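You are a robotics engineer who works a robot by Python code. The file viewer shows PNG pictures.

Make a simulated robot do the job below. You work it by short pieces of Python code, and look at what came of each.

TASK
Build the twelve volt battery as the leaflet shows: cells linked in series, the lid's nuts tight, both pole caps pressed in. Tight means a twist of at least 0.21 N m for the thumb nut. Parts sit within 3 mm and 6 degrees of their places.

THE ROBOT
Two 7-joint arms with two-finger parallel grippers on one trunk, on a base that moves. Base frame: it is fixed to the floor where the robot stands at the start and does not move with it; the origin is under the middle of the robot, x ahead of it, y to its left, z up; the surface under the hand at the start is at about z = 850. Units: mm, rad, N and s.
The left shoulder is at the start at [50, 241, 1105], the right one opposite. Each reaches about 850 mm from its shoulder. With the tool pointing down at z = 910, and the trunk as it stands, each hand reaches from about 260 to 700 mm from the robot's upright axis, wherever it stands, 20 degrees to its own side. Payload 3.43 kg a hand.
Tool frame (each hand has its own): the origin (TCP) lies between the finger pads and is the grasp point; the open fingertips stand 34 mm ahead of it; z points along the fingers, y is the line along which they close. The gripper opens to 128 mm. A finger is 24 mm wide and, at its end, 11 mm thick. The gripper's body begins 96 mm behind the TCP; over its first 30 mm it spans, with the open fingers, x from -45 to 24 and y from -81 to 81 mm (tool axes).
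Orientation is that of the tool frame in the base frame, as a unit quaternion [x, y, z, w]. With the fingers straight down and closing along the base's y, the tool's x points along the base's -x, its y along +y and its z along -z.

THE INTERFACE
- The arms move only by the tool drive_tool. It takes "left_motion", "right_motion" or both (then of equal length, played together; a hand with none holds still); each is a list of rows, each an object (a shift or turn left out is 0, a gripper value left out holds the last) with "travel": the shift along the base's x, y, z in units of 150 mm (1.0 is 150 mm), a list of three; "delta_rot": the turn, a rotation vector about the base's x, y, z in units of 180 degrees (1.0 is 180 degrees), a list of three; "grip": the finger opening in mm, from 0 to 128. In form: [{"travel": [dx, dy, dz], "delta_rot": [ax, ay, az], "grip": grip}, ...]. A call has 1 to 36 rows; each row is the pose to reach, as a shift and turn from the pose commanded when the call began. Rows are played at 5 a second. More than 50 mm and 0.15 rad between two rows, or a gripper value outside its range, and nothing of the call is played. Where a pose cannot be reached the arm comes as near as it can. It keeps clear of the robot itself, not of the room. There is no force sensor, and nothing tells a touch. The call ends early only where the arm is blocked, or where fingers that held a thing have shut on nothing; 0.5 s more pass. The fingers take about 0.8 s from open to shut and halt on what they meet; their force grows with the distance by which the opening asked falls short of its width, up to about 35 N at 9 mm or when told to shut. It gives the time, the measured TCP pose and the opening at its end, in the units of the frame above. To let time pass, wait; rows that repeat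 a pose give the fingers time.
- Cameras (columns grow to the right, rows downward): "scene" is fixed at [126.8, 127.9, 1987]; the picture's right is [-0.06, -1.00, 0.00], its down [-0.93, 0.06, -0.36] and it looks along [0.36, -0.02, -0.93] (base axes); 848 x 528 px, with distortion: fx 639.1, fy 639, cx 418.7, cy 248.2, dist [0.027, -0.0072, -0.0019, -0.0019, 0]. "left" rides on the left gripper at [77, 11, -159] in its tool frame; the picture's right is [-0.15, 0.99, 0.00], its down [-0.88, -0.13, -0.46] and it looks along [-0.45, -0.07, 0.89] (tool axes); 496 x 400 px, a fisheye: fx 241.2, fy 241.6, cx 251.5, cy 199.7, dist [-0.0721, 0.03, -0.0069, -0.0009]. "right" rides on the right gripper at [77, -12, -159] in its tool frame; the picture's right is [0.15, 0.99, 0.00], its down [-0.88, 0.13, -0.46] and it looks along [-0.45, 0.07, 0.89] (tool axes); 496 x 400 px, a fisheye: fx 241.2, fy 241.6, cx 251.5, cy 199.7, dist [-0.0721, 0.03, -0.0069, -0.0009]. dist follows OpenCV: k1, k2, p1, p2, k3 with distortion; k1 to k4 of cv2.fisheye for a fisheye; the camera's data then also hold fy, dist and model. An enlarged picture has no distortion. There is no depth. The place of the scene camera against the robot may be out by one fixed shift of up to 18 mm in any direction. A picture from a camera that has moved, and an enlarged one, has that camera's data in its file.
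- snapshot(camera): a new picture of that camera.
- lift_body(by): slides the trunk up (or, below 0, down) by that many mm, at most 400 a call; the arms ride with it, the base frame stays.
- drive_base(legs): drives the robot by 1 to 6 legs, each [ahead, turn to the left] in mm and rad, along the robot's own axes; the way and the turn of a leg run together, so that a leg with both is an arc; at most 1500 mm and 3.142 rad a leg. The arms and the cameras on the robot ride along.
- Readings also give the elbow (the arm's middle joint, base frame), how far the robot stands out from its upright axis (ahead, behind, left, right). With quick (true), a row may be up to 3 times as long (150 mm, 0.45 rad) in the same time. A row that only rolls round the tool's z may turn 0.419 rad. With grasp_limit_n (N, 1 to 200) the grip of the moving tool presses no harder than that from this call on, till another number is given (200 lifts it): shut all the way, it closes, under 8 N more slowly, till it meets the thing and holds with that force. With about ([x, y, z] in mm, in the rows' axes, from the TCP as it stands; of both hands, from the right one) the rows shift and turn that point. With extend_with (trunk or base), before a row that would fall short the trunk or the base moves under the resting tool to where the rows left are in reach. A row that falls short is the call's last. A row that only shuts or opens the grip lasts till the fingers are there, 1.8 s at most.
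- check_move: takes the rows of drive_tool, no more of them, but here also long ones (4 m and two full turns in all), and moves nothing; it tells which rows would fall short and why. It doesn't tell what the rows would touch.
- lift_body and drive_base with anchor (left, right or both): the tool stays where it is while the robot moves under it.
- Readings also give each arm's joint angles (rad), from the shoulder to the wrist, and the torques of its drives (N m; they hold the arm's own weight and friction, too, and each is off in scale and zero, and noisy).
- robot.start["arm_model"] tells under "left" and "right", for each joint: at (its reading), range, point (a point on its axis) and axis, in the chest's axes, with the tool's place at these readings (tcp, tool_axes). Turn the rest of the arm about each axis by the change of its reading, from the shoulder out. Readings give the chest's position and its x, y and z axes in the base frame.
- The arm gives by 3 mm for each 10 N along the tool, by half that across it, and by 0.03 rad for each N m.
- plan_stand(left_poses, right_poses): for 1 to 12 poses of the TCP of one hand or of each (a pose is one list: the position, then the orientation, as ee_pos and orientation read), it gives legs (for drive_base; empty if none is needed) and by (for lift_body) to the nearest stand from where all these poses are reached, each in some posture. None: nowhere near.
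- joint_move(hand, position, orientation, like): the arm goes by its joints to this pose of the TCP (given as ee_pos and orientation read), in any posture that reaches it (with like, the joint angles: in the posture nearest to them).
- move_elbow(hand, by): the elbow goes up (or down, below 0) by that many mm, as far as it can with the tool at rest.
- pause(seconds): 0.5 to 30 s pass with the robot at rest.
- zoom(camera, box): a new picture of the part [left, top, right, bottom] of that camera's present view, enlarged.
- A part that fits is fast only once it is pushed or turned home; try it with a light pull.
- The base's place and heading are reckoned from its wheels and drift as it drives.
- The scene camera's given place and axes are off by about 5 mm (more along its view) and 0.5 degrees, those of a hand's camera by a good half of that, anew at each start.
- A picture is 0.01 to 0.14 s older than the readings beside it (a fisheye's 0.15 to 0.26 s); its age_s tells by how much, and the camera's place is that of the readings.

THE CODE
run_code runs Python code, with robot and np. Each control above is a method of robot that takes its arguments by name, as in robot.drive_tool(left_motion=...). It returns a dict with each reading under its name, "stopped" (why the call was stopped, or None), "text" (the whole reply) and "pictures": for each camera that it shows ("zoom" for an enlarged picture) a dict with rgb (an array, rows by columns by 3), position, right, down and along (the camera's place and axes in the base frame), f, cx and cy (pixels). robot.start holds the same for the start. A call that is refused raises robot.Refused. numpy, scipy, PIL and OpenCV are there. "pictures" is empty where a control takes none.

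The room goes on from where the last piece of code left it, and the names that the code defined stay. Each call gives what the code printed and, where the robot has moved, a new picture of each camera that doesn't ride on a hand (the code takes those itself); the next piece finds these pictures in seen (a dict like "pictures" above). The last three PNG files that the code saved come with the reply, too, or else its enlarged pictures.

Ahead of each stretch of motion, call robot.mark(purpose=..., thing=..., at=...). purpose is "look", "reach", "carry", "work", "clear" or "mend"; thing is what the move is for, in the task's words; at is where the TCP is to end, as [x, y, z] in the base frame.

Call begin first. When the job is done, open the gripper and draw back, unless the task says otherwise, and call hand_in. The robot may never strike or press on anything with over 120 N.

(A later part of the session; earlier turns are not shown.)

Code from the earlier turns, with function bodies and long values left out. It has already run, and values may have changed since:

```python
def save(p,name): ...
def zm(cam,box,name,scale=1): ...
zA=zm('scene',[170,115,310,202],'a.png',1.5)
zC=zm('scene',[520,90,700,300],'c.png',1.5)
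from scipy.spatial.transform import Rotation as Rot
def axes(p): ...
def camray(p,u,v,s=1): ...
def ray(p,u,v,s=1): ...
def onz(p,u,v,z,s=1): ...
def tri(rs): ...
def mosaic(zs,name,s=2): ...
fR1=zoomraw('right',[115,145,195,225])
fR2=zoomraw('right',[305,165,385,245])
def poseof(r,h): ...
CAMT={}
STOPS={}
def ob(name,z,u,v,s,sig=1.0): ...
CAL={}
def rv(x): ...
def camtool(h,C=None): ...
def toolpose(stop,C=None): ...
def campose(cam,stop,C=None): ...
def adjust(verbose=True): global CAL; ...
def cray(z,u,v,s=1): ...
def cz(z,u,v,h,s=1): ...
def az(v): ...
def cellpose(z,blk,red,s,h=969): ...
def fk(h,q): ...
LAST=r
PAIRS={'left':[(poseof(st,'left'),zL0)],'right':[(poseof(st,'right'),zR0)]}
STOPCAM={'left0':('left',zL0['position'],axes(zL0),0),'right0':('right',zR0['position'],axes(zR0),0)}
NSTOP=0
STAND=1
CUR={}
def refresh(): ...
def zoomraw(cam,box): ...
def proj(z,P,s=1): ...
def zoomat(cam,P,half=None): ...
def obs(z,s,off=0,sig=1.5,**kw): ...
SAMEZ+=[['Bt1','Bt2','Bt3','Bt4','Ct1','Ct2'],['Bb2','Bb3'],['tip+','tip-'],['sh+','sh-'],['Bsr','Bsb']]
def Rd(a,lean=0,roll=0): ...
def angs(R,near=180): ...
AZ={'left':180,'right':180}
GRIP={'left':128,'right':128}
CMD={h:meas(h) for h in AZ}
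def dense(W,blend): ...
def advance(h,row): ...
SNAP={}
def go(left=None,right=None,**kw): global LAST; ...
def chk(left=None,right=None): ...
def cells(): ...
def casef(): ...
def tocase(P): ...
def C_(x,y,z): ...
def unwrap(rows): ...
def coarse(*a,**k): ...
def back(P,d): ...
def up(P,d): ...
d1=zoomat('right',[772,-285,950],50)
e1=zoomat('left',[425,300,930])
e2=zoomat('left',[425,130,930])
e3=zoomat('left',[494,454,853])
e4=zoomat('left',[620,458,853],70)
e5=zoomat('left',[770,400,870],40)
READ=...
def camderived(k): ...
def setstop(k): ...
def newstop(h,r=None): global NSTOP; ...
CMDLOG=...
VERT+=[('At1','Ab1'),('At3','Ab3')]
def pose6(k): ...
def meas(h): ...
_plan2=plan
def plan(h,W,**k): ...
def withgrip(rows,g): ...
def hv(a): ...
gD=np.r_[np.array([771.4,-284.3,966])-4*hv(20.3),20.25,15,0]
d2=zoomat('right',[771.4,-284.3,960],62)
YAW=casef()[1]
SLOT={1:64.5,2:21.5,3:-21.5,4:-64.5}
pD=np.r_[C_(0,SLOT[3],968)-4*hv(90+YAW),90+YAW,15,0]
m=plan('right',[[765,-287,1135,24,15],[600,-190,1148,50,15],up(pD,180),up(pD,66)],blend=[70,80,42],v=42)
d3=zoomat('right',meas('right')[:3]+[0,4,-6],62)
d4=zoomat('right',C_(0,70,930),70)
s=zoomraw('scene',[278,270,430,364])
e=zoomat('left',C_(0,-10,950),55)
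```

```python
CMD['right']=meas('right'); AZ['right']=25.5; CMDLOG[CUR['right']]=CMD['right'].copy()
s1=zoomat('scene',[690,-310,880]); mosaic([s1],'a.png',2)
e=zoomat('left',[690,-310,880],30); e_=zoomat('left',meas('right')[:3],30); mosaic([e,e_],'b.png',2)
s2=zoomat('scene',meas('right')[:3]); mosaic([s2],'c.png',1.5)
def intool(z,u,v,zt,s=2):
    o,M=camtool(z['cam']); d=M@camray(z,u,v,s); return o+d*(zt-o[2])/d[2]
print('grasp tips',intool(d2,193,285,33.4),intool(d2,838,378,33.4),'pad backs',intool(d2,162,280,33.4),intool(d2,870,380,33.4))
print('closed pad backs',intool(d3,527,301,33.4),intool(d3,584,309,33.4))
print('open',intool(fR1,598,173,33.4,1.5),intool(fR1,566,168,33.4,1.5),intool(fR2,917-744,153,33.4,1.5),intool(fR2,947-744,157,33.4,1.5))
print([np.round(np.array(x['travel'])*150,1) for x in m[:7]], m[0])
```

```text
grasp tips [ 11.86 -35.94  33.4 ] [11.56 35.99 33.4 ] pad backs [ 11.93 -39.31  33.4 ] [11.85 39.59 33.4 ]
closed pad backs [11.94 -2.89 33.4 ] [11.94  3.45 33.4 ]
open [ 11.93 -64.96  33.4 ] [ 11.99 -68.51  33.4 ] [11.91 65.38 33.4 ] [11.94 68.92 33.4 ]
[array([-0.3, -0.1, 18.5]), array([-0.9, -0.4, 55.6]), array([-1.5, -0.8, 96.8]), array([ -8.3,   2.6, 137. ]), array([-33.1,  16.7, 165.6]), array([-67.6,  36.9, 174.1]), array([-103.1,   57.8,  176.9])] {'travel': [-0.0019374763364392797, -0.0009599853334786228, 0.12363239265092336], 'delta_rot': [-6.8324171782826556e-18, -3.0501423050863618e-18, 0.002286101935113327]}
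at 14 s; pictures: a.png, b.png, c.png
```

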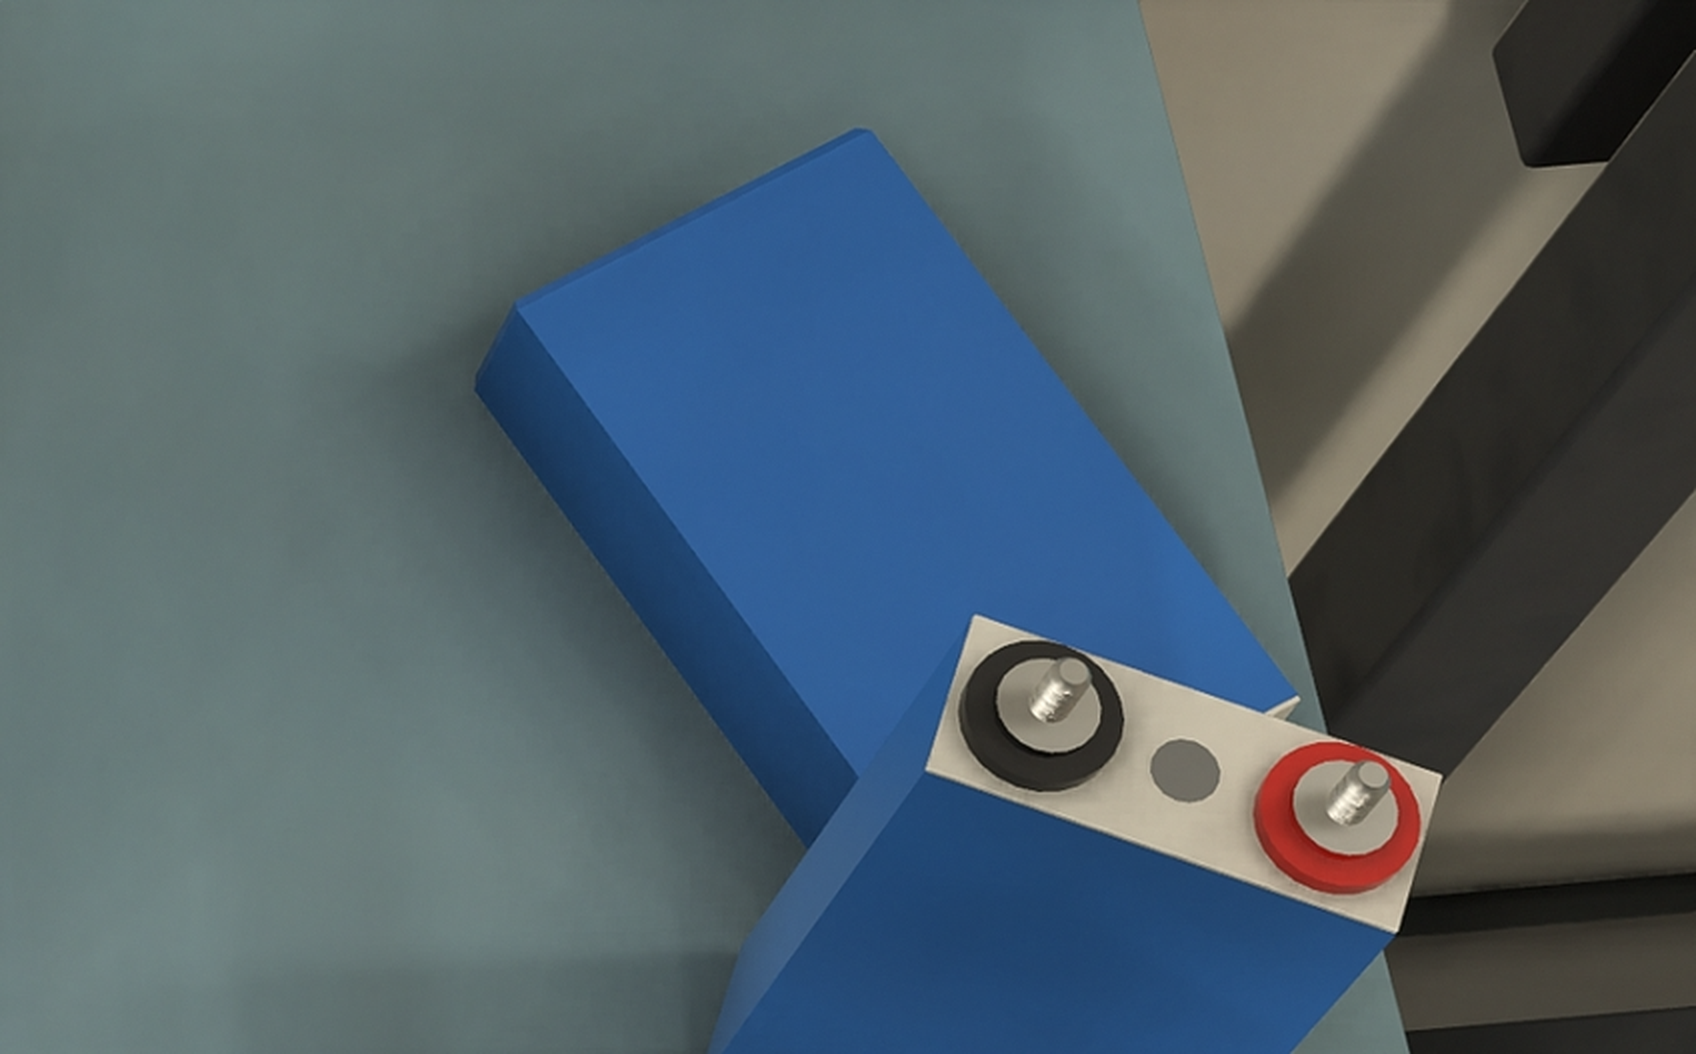

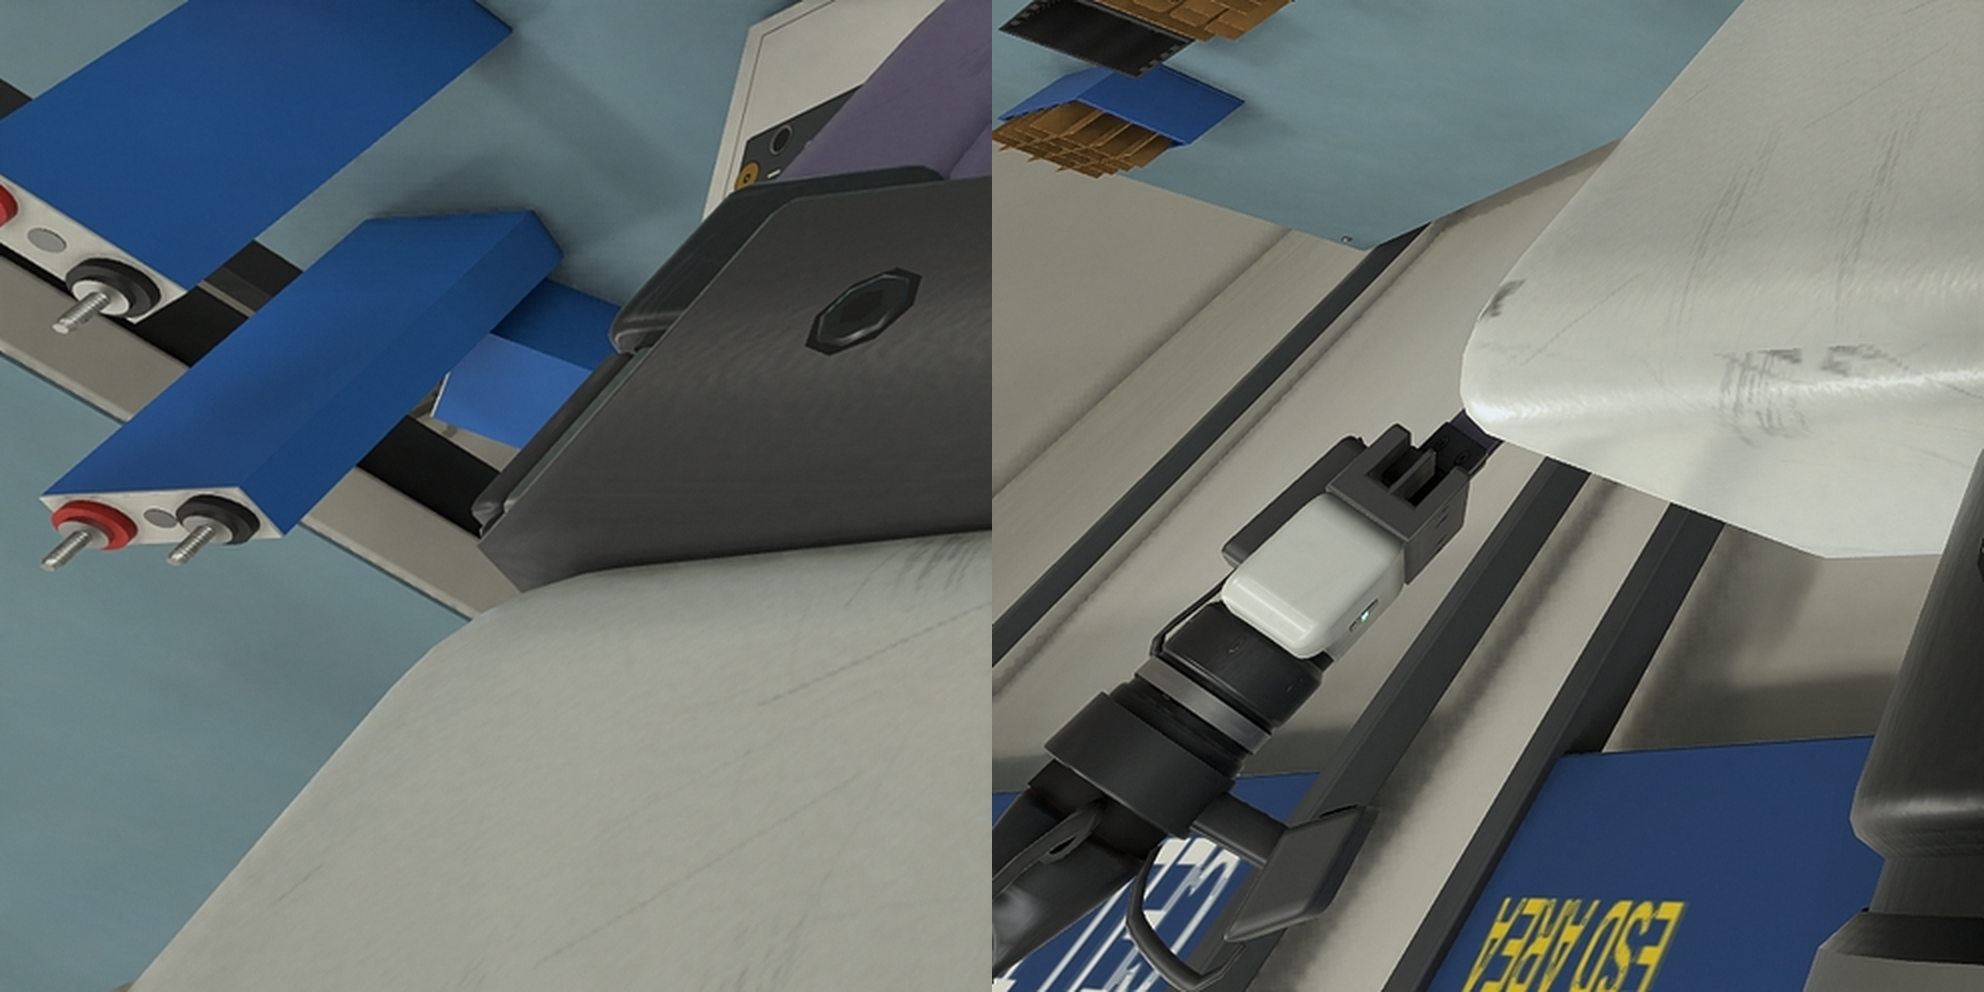

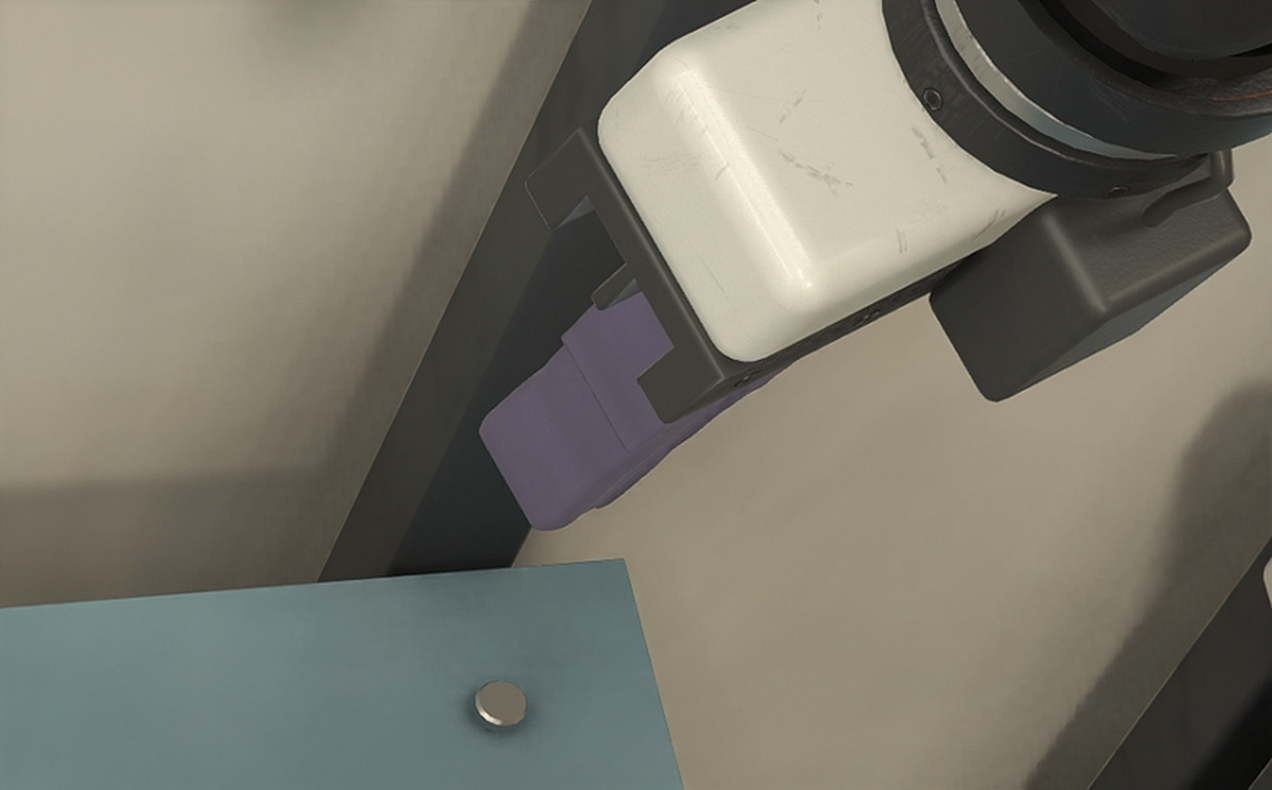

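```python
q=[cz(s1,*p,879.3,2) for p in [(519,310),(873,133),(1298,698)]]; print(q,np.linalg.norm(q[0]-q[1]),np.linalg.norm(q[2]-q[1]),az(q[1]-q[2]),az(q[0]-q[1]))
print('C',cellpose(s1,[(974,615),(926,769)],[(1442,775),(1397,932)],2,970.2))
aD=az(q[1]-q[2]); topD=q[2]+35*hv(aD+90); topD[2]=865.8; print(topD)
def Dgrasp(al,depth=48):
    tip=topD+depth*hv(aD); tip[2]=852.3+3+12*np.sin(np.radians(al))
    return back(np.r_[tip,aD,al,0],34)
for al in (45,55,65):
    g=Dgrasp(al); a2=YAW-90; tip=C_(0,SLOT[4],973-48); p=back(np.r_[tip,a2,al-90,0],34); print(g,p)
    chk(right=coarse('right',[up(g,80),g,up(g,100),[560,-250,1100,0,al-60],[470,-50,1135,-60,al-90],up(p,175),p]))
chk(right=coarse('right',[[620,-325,1040,152.7,15],[606,-318,950,152.7,15],[600,-300,1120,150,15],[429,197,1130,91.4,15],[429,197,952,91.4,15]]))
```

```text
[array([ 732.11, -264.73,  879.3 ]), array([ 760.7 , -328.18,  879.3 ]), array([ 654.42, -376.62,  879.3 ])] 69.59349883758044 116.79323587991423 24.50287260160398 114.25422146984083
C (array([ 601.42, -315.83,  970.2 ]), np.float64(-115.72), np.float64(69.9), np.float64(26.9), np.float64(27.0))
[ 639.91 -344.77  865.8 ]
[ 661.71 -334.83  887.83   24.5    45.      0.  ] [430.07 129.9  949.04 -88.54 -45.     0.  ]
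7 every row is in reach
[ 658.24 -336.41  884.63   24.5    55.      0.  ] [429.95 134.44 952.85 -88.54 -35.     0.  ]
7 every row is in reach
[ 655.55 -337.64  880.54   24.5    65.      0.  ] [429.82 139.57 955.81 -88.54 -25.     0.  ]
7 every row is in reach
5 every row is in reach
at 14 s; pictures: scene
```

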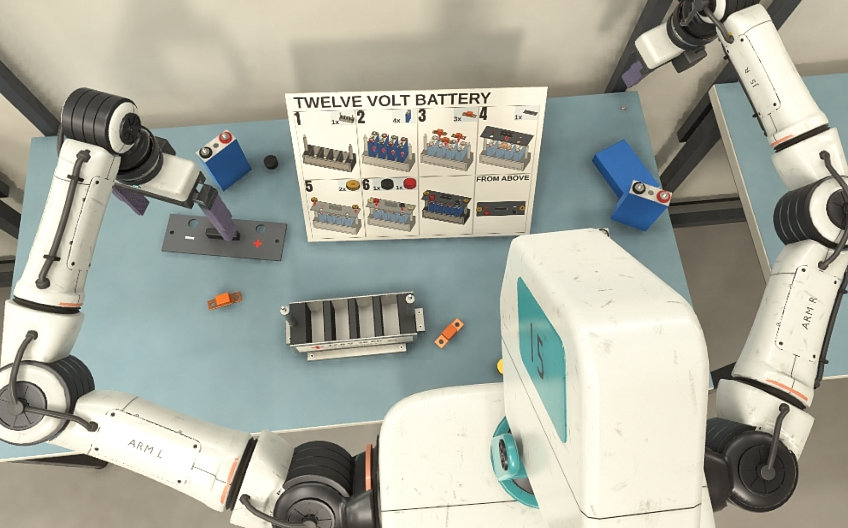

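```python
_go=go
def go(left=None,right=None,**kw):
    a0=dict(AZ); r=_go(left=left,right=right,**kw)
    if r['stopped'] or 'short' in r['text']:
        print('!!! check CMD/AZ')
    return r
aC=-115.7+270
gC=np.r_[np.array([601.4,-315.8,951])-2*hv(aC),aC,15,0]
m=plan('right',[back(gC,135)+[0,0,0,-12,0,0],back(gC,80)],grip=100,v=40,blend=30)
robot.mark(purpose='reach',thing='cell (middle right)',at=gC[:3].tolist())
r=go(right=m)
d1=zoomat('right',[601,-316,955],55); mosaic([SNAP['right'],d1],'a.png',2)
```

```text
["right joints allow a turn about the tool's z of: [5.411, -0.698]"]
right t 18.0 meas [ 620.15 -326.22 1028.63  154.29   14.92    0.07] cmd [ 621.86 -325.65 1028.27  154.3    15.     -0.  ] w 100.1 
   q [1.607, 0.74, -1.48, 1.087, -1.408, 1.864, -2.307] tau [14.82, 0.49, 5.98, 0.73, 0.37, 0.17, 0.08] chest z 1212.0
at 18 s; pictures: scene, a.png
```

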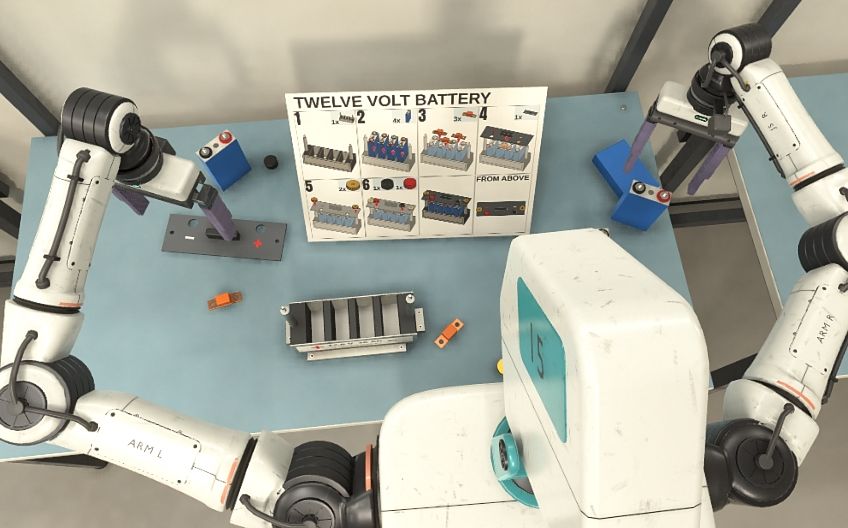

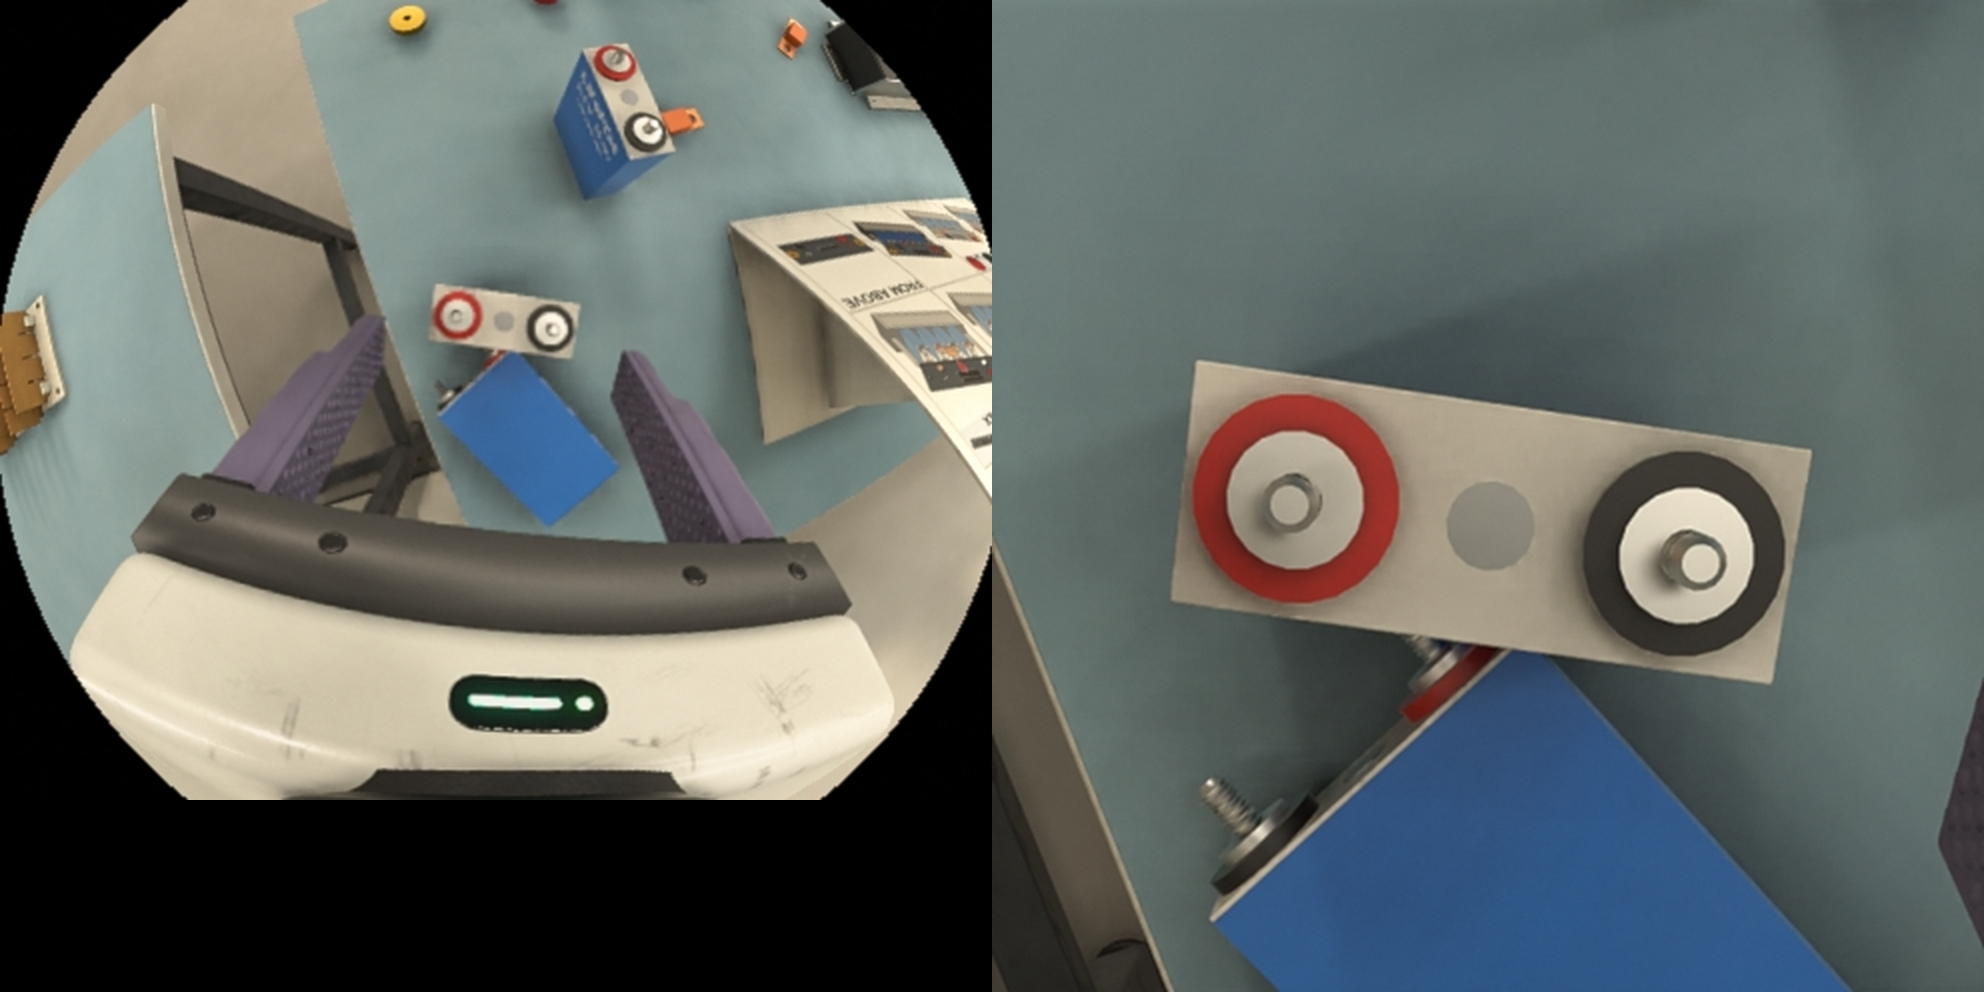

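```python
obs(d1,2,992,3,C1=(1811,450),C2=(1772,684),C3=(1197,360),C4=(1171,600))
obs(s1,2,C1=(926,769),C2=(974,615),C3=(1397,932),C4=(1442,775)); SAMEZ[4]+=['C1','C2','C3','C4']
adjust(['sh+'])
cp=cellpose(d1,[(1811-992,450),(1772-992,684)],[(1197-992,360),(1171-992,600)],2,CAL['PD1'][2]); print(cp, meas('right')-CMD['right'])
CMD['right']+=0.7*(meas('right')-CMD['right'])
aC=cp[1]+270; gC=np.r_[np.r_[cp[0][:2],951]-2*hv(aC),aC,15,0]
m=withgrip(plan('right',[gC],v=25),0); m+=[m[-1]]*2
r=go(right=m)
d2=zoomat('right',cp[0]-[0,0,10],66)
robot.mark(purpose='carry',thing='cell to slot 3 of the case',at=C_(0,SLOT[3],953).tolist())
r=go(right=plan('right',[up(gC,12)],v=6,grip=0))
d3=zoomat('right',cp[0]+[0,0,2],66); mosaic([d2,d3],'a.png',2)
print(d2['cx'],d2['cy'],d3['cx'],d3['cy'])
s=zoomat('scene',[601,-316,900]); mosaic([s],'b.png',1.5)
```

```text
cost 55.56436392590064 497 230
camscene [13.66  2.77 -3.5  -2.43  7.37  4.72] +- [1.54 1.4  1.98 1.41 1.09 0.99]
camleft [-0.21 -1.48  1.03  2.8  -1.45  7.63] +- [0.66 0.57 1.45 1.58 1.19 1.09]
camright [-0.08  0.88  2.09 -1.33  0.3   0.38] +- [0.66 0.55 1.43 1.69 1.34 1.12]
fing [ 0.89  1.74 -0.99 -0.14 -0.04] +- [0.6  0.72 0.98 0.12 0.28]
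stopleft0 [-0.07 -0.14 -0.03  0.29 -0.37  0.16] +- [0.58 0.57 0.55 1.19 1.26 1.24]
stand0 [ 1.52  0.14 -0.01  0.08  0.03 -0.03] +- [0.74 0.9  0.62 0.84 0.87 1.42]
stopright0 [ 0.08  0.14  0.02 -0.14  0.45 -0.22] +- [0.58 0.57 0.54 1.16 1.29 1.24]
stopleft1 [-0.63  0.11  0.83 -0.05 -0.64 -0.35] +- [0.48 0.46 0.49 1.08 1.18 0.97]
stopright2 [-0.4  -0.08 -0.39  0.01 -0.58  0.48] +- [0.48 0.45 0.49 1.13 1.28 1.12]
stopright4 [-0.21  0.1  -0.13  0.03  0.07 -0.06] +- [0.62 0.64 0.68 1.5  1.5  1.49]
stopleft3 [ 0.44 -0.25 -0.25  0.32  1.54 -0.01] +- [0.55 0.58 0.5  1.12 1.29 0.97]
stopright10 [ 0.79  0.11  0.05  0.04 -0.18 -0.07] +- [0.57 0.55 0.63 1.49 1.5  1.45]
Psh+ [425.25 318.53 996.5 ] +- [0.69 0.71 1.43]
big cF+ scene None [-0.09 -3.71]
fing res [-0.09 -0.42  0.52 -0.26 -0.69  0.01  0.25  0.71  0.05  0.33 -0.32 -0.6   0.22  0.04 -0.01  0.03]
(array([ 600.86, -315.87,  970.56]), np.float64(-115.8), np.float64(69.9), np.float64(27.0), np.float64(26.9)) [-0.92 -0.47  0.41 -0.01 -0.09  0.07]
["right joints allow a turn about the tool's z of: [5.236, -0.698]"]
right t 20.4 meas [ 603.94 -317.29  950.26  154.15   14.95    0.08] cmd [ 602.66 -316.74  951.    154.2    15.     -0.  ] w 69.9 
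   q [1.485, 0.798, -1.536, 1.22, -1.417, 1.693, -2.26] tau [14.64, 0.94, 6.29, 0.53, 0.31, 0.26, 0.04] chest z 1211.9
["right joints allow a turn about the tool's z of: [5.236, -0.698]"]
right t 21.6 meas [ 602.99 -317.07  963.64  154.16   14.94    0.04] cmd [ 602.66 -316.74  963.    154.2    15.      0.  ] w 69.9 
   q [1.504, 0.801, -1.527, 1.227, -1.412, 1.717, -2.251] tau [16.07, 1.4, 7.85, 0.8, 0.51, 0.37, 0.07] chest z 1211.9
245.9 270.5 245.7 266.4
at 22 s; pictures: scene, a.png, b.png
```

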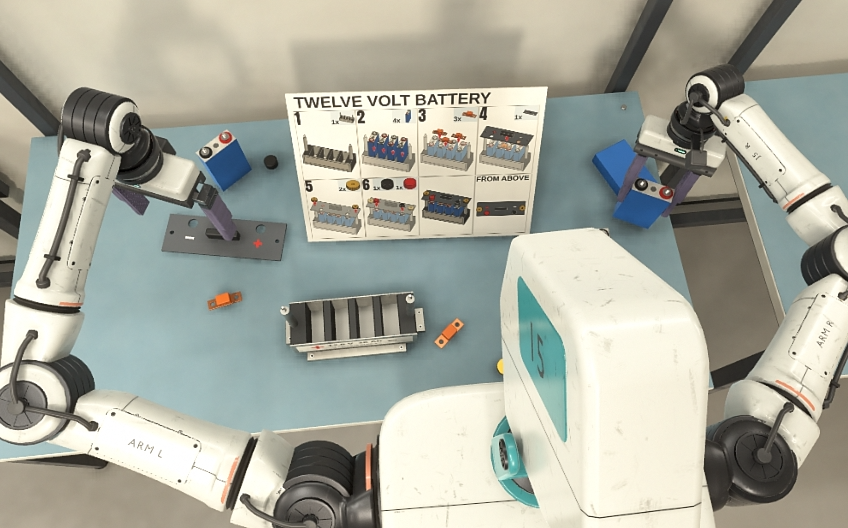

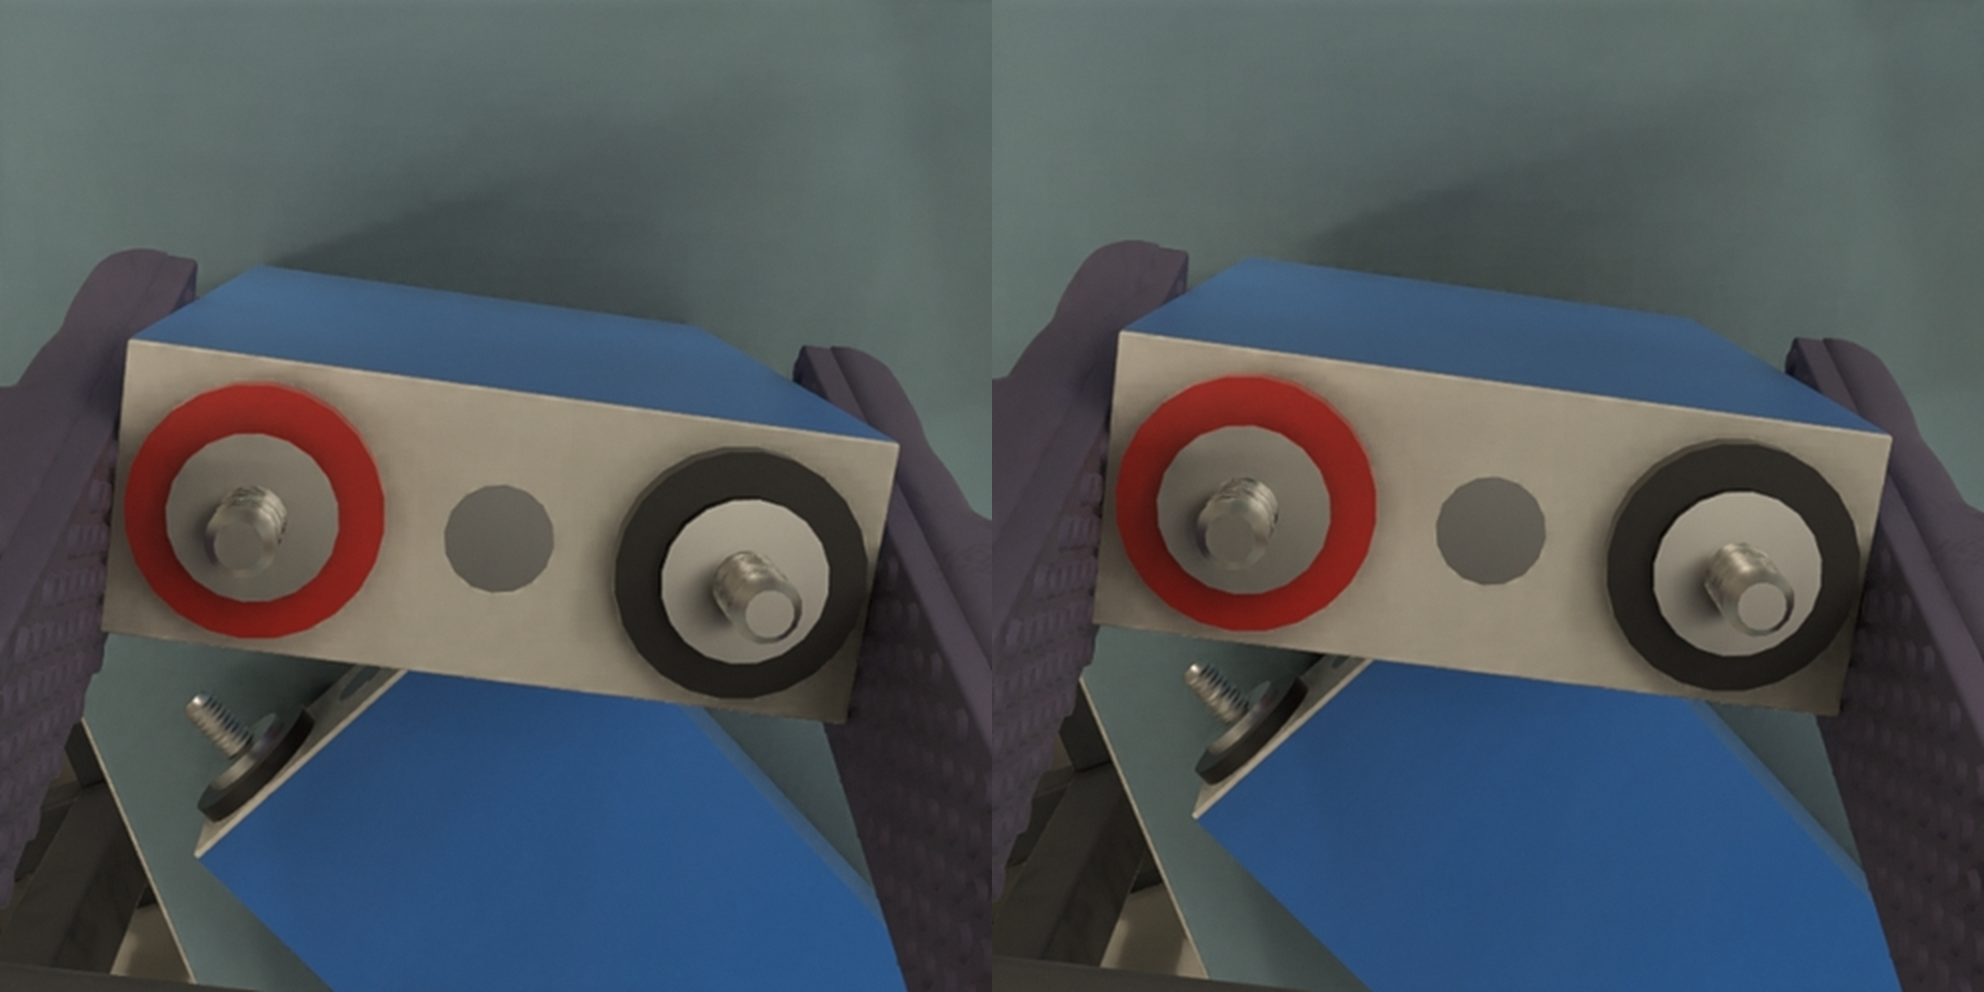

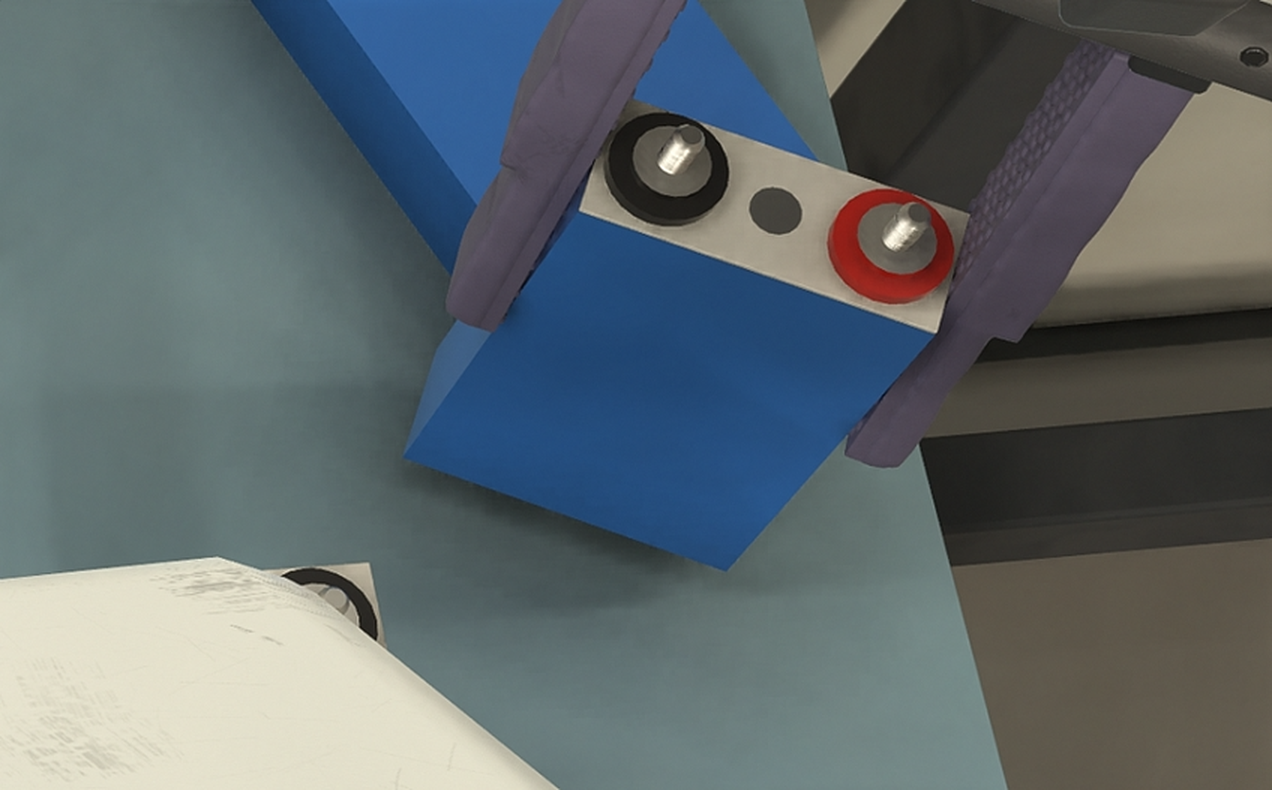

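```python
def plan(h,W,grip=None,v=40,w=0.14,blend=50,n=None,g0=0,ramp=2.3):
    s0=CMD[h].copy()
    W=[s0]+[np.r_[x,np.zeros(6-len(x))] for x in W]; D=dense(W,blend); d=np.diff(D,axis=0)
    RR=Rot.from_matrix([Rd(*x[3:]) for x in D]); da=(RR[1:]*RR[:-1].inv()).magnitude()
    L=np.r_[0,np.cumsum(np.maximum(np.linalg.norm(d[:,:3],axis=1)/v,da/w)+1e-9)]
    N=n or 1
    while True:
        wt=np.array([min(1,(i+1)/ramp,(N-i)/ramp) for i in range(N)])
        if wt.sum()>=L[-1]: break
        N+=1
    S=np.cumsum(wt)/wt.sum()*L[-1]
    X=np.array([np.interp(S,L,D[:,k]) for k in range(6)]).T; Rs=Rd(*s0[3:]); rows=[]
    for i,x in enumerate(X):
        rows.append({'travel':((x[:3]-s0[:3])/150).tolist(),'delta_rot':(Rot.from_matrix(Rd(*x[3:])@Rs.T).as_rotvec()/np.pi).tolist(),'grip':float(grip if grip is not None and (i+1)/N>g0 else GRIP[h])})
    return unwrap(rows)
YAW=casef()[1]
pC=np.r_[C_(0,SLOT[3],953)-2*hv(90+YAW),90+YAW,15,0]
m=plan('right',[[600,-312,1122,150,15],[500,-80,1132,110,15],up(pC,179),up(pC,66)],blend=[55,80,42],v=33,ramp=4)
chk(right=m)
r=go(right=m)
d3=zoomat('right',meas('right')[:3]+[0,2,9.5],66); d4=zoomat('right',C_(0,80,900),55); mosaic([d3,d4],'a.png',2)
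s=zoomraw('scene',[278,270,430,364]); mosaic([s],'b.png',2)
e=zoomat('left',C_(0,-10,940),40); mosaic([e],'c.png',2)
```

```text
27 every row is in reach
["right joints allow a turn about the tool's z of: [1.396, -2.967]"]
right t 27.4 meas [ 429.35  196.01 1019.05   91.64   15.19    0.02] cmd [ 428.3   195.06 1019.     91.42   15.      0.  ] w 69.9 
   q [1.939, -0.204, -1.794, 1.511, -1.189, 1.045, 0.028] tau [12.61, 4.55, 8.04, -2.72, 0.01, -0.68, -0.01] chest z 1213.9
at 27 s; pictures: scene, a.png, b.png, c.png
```

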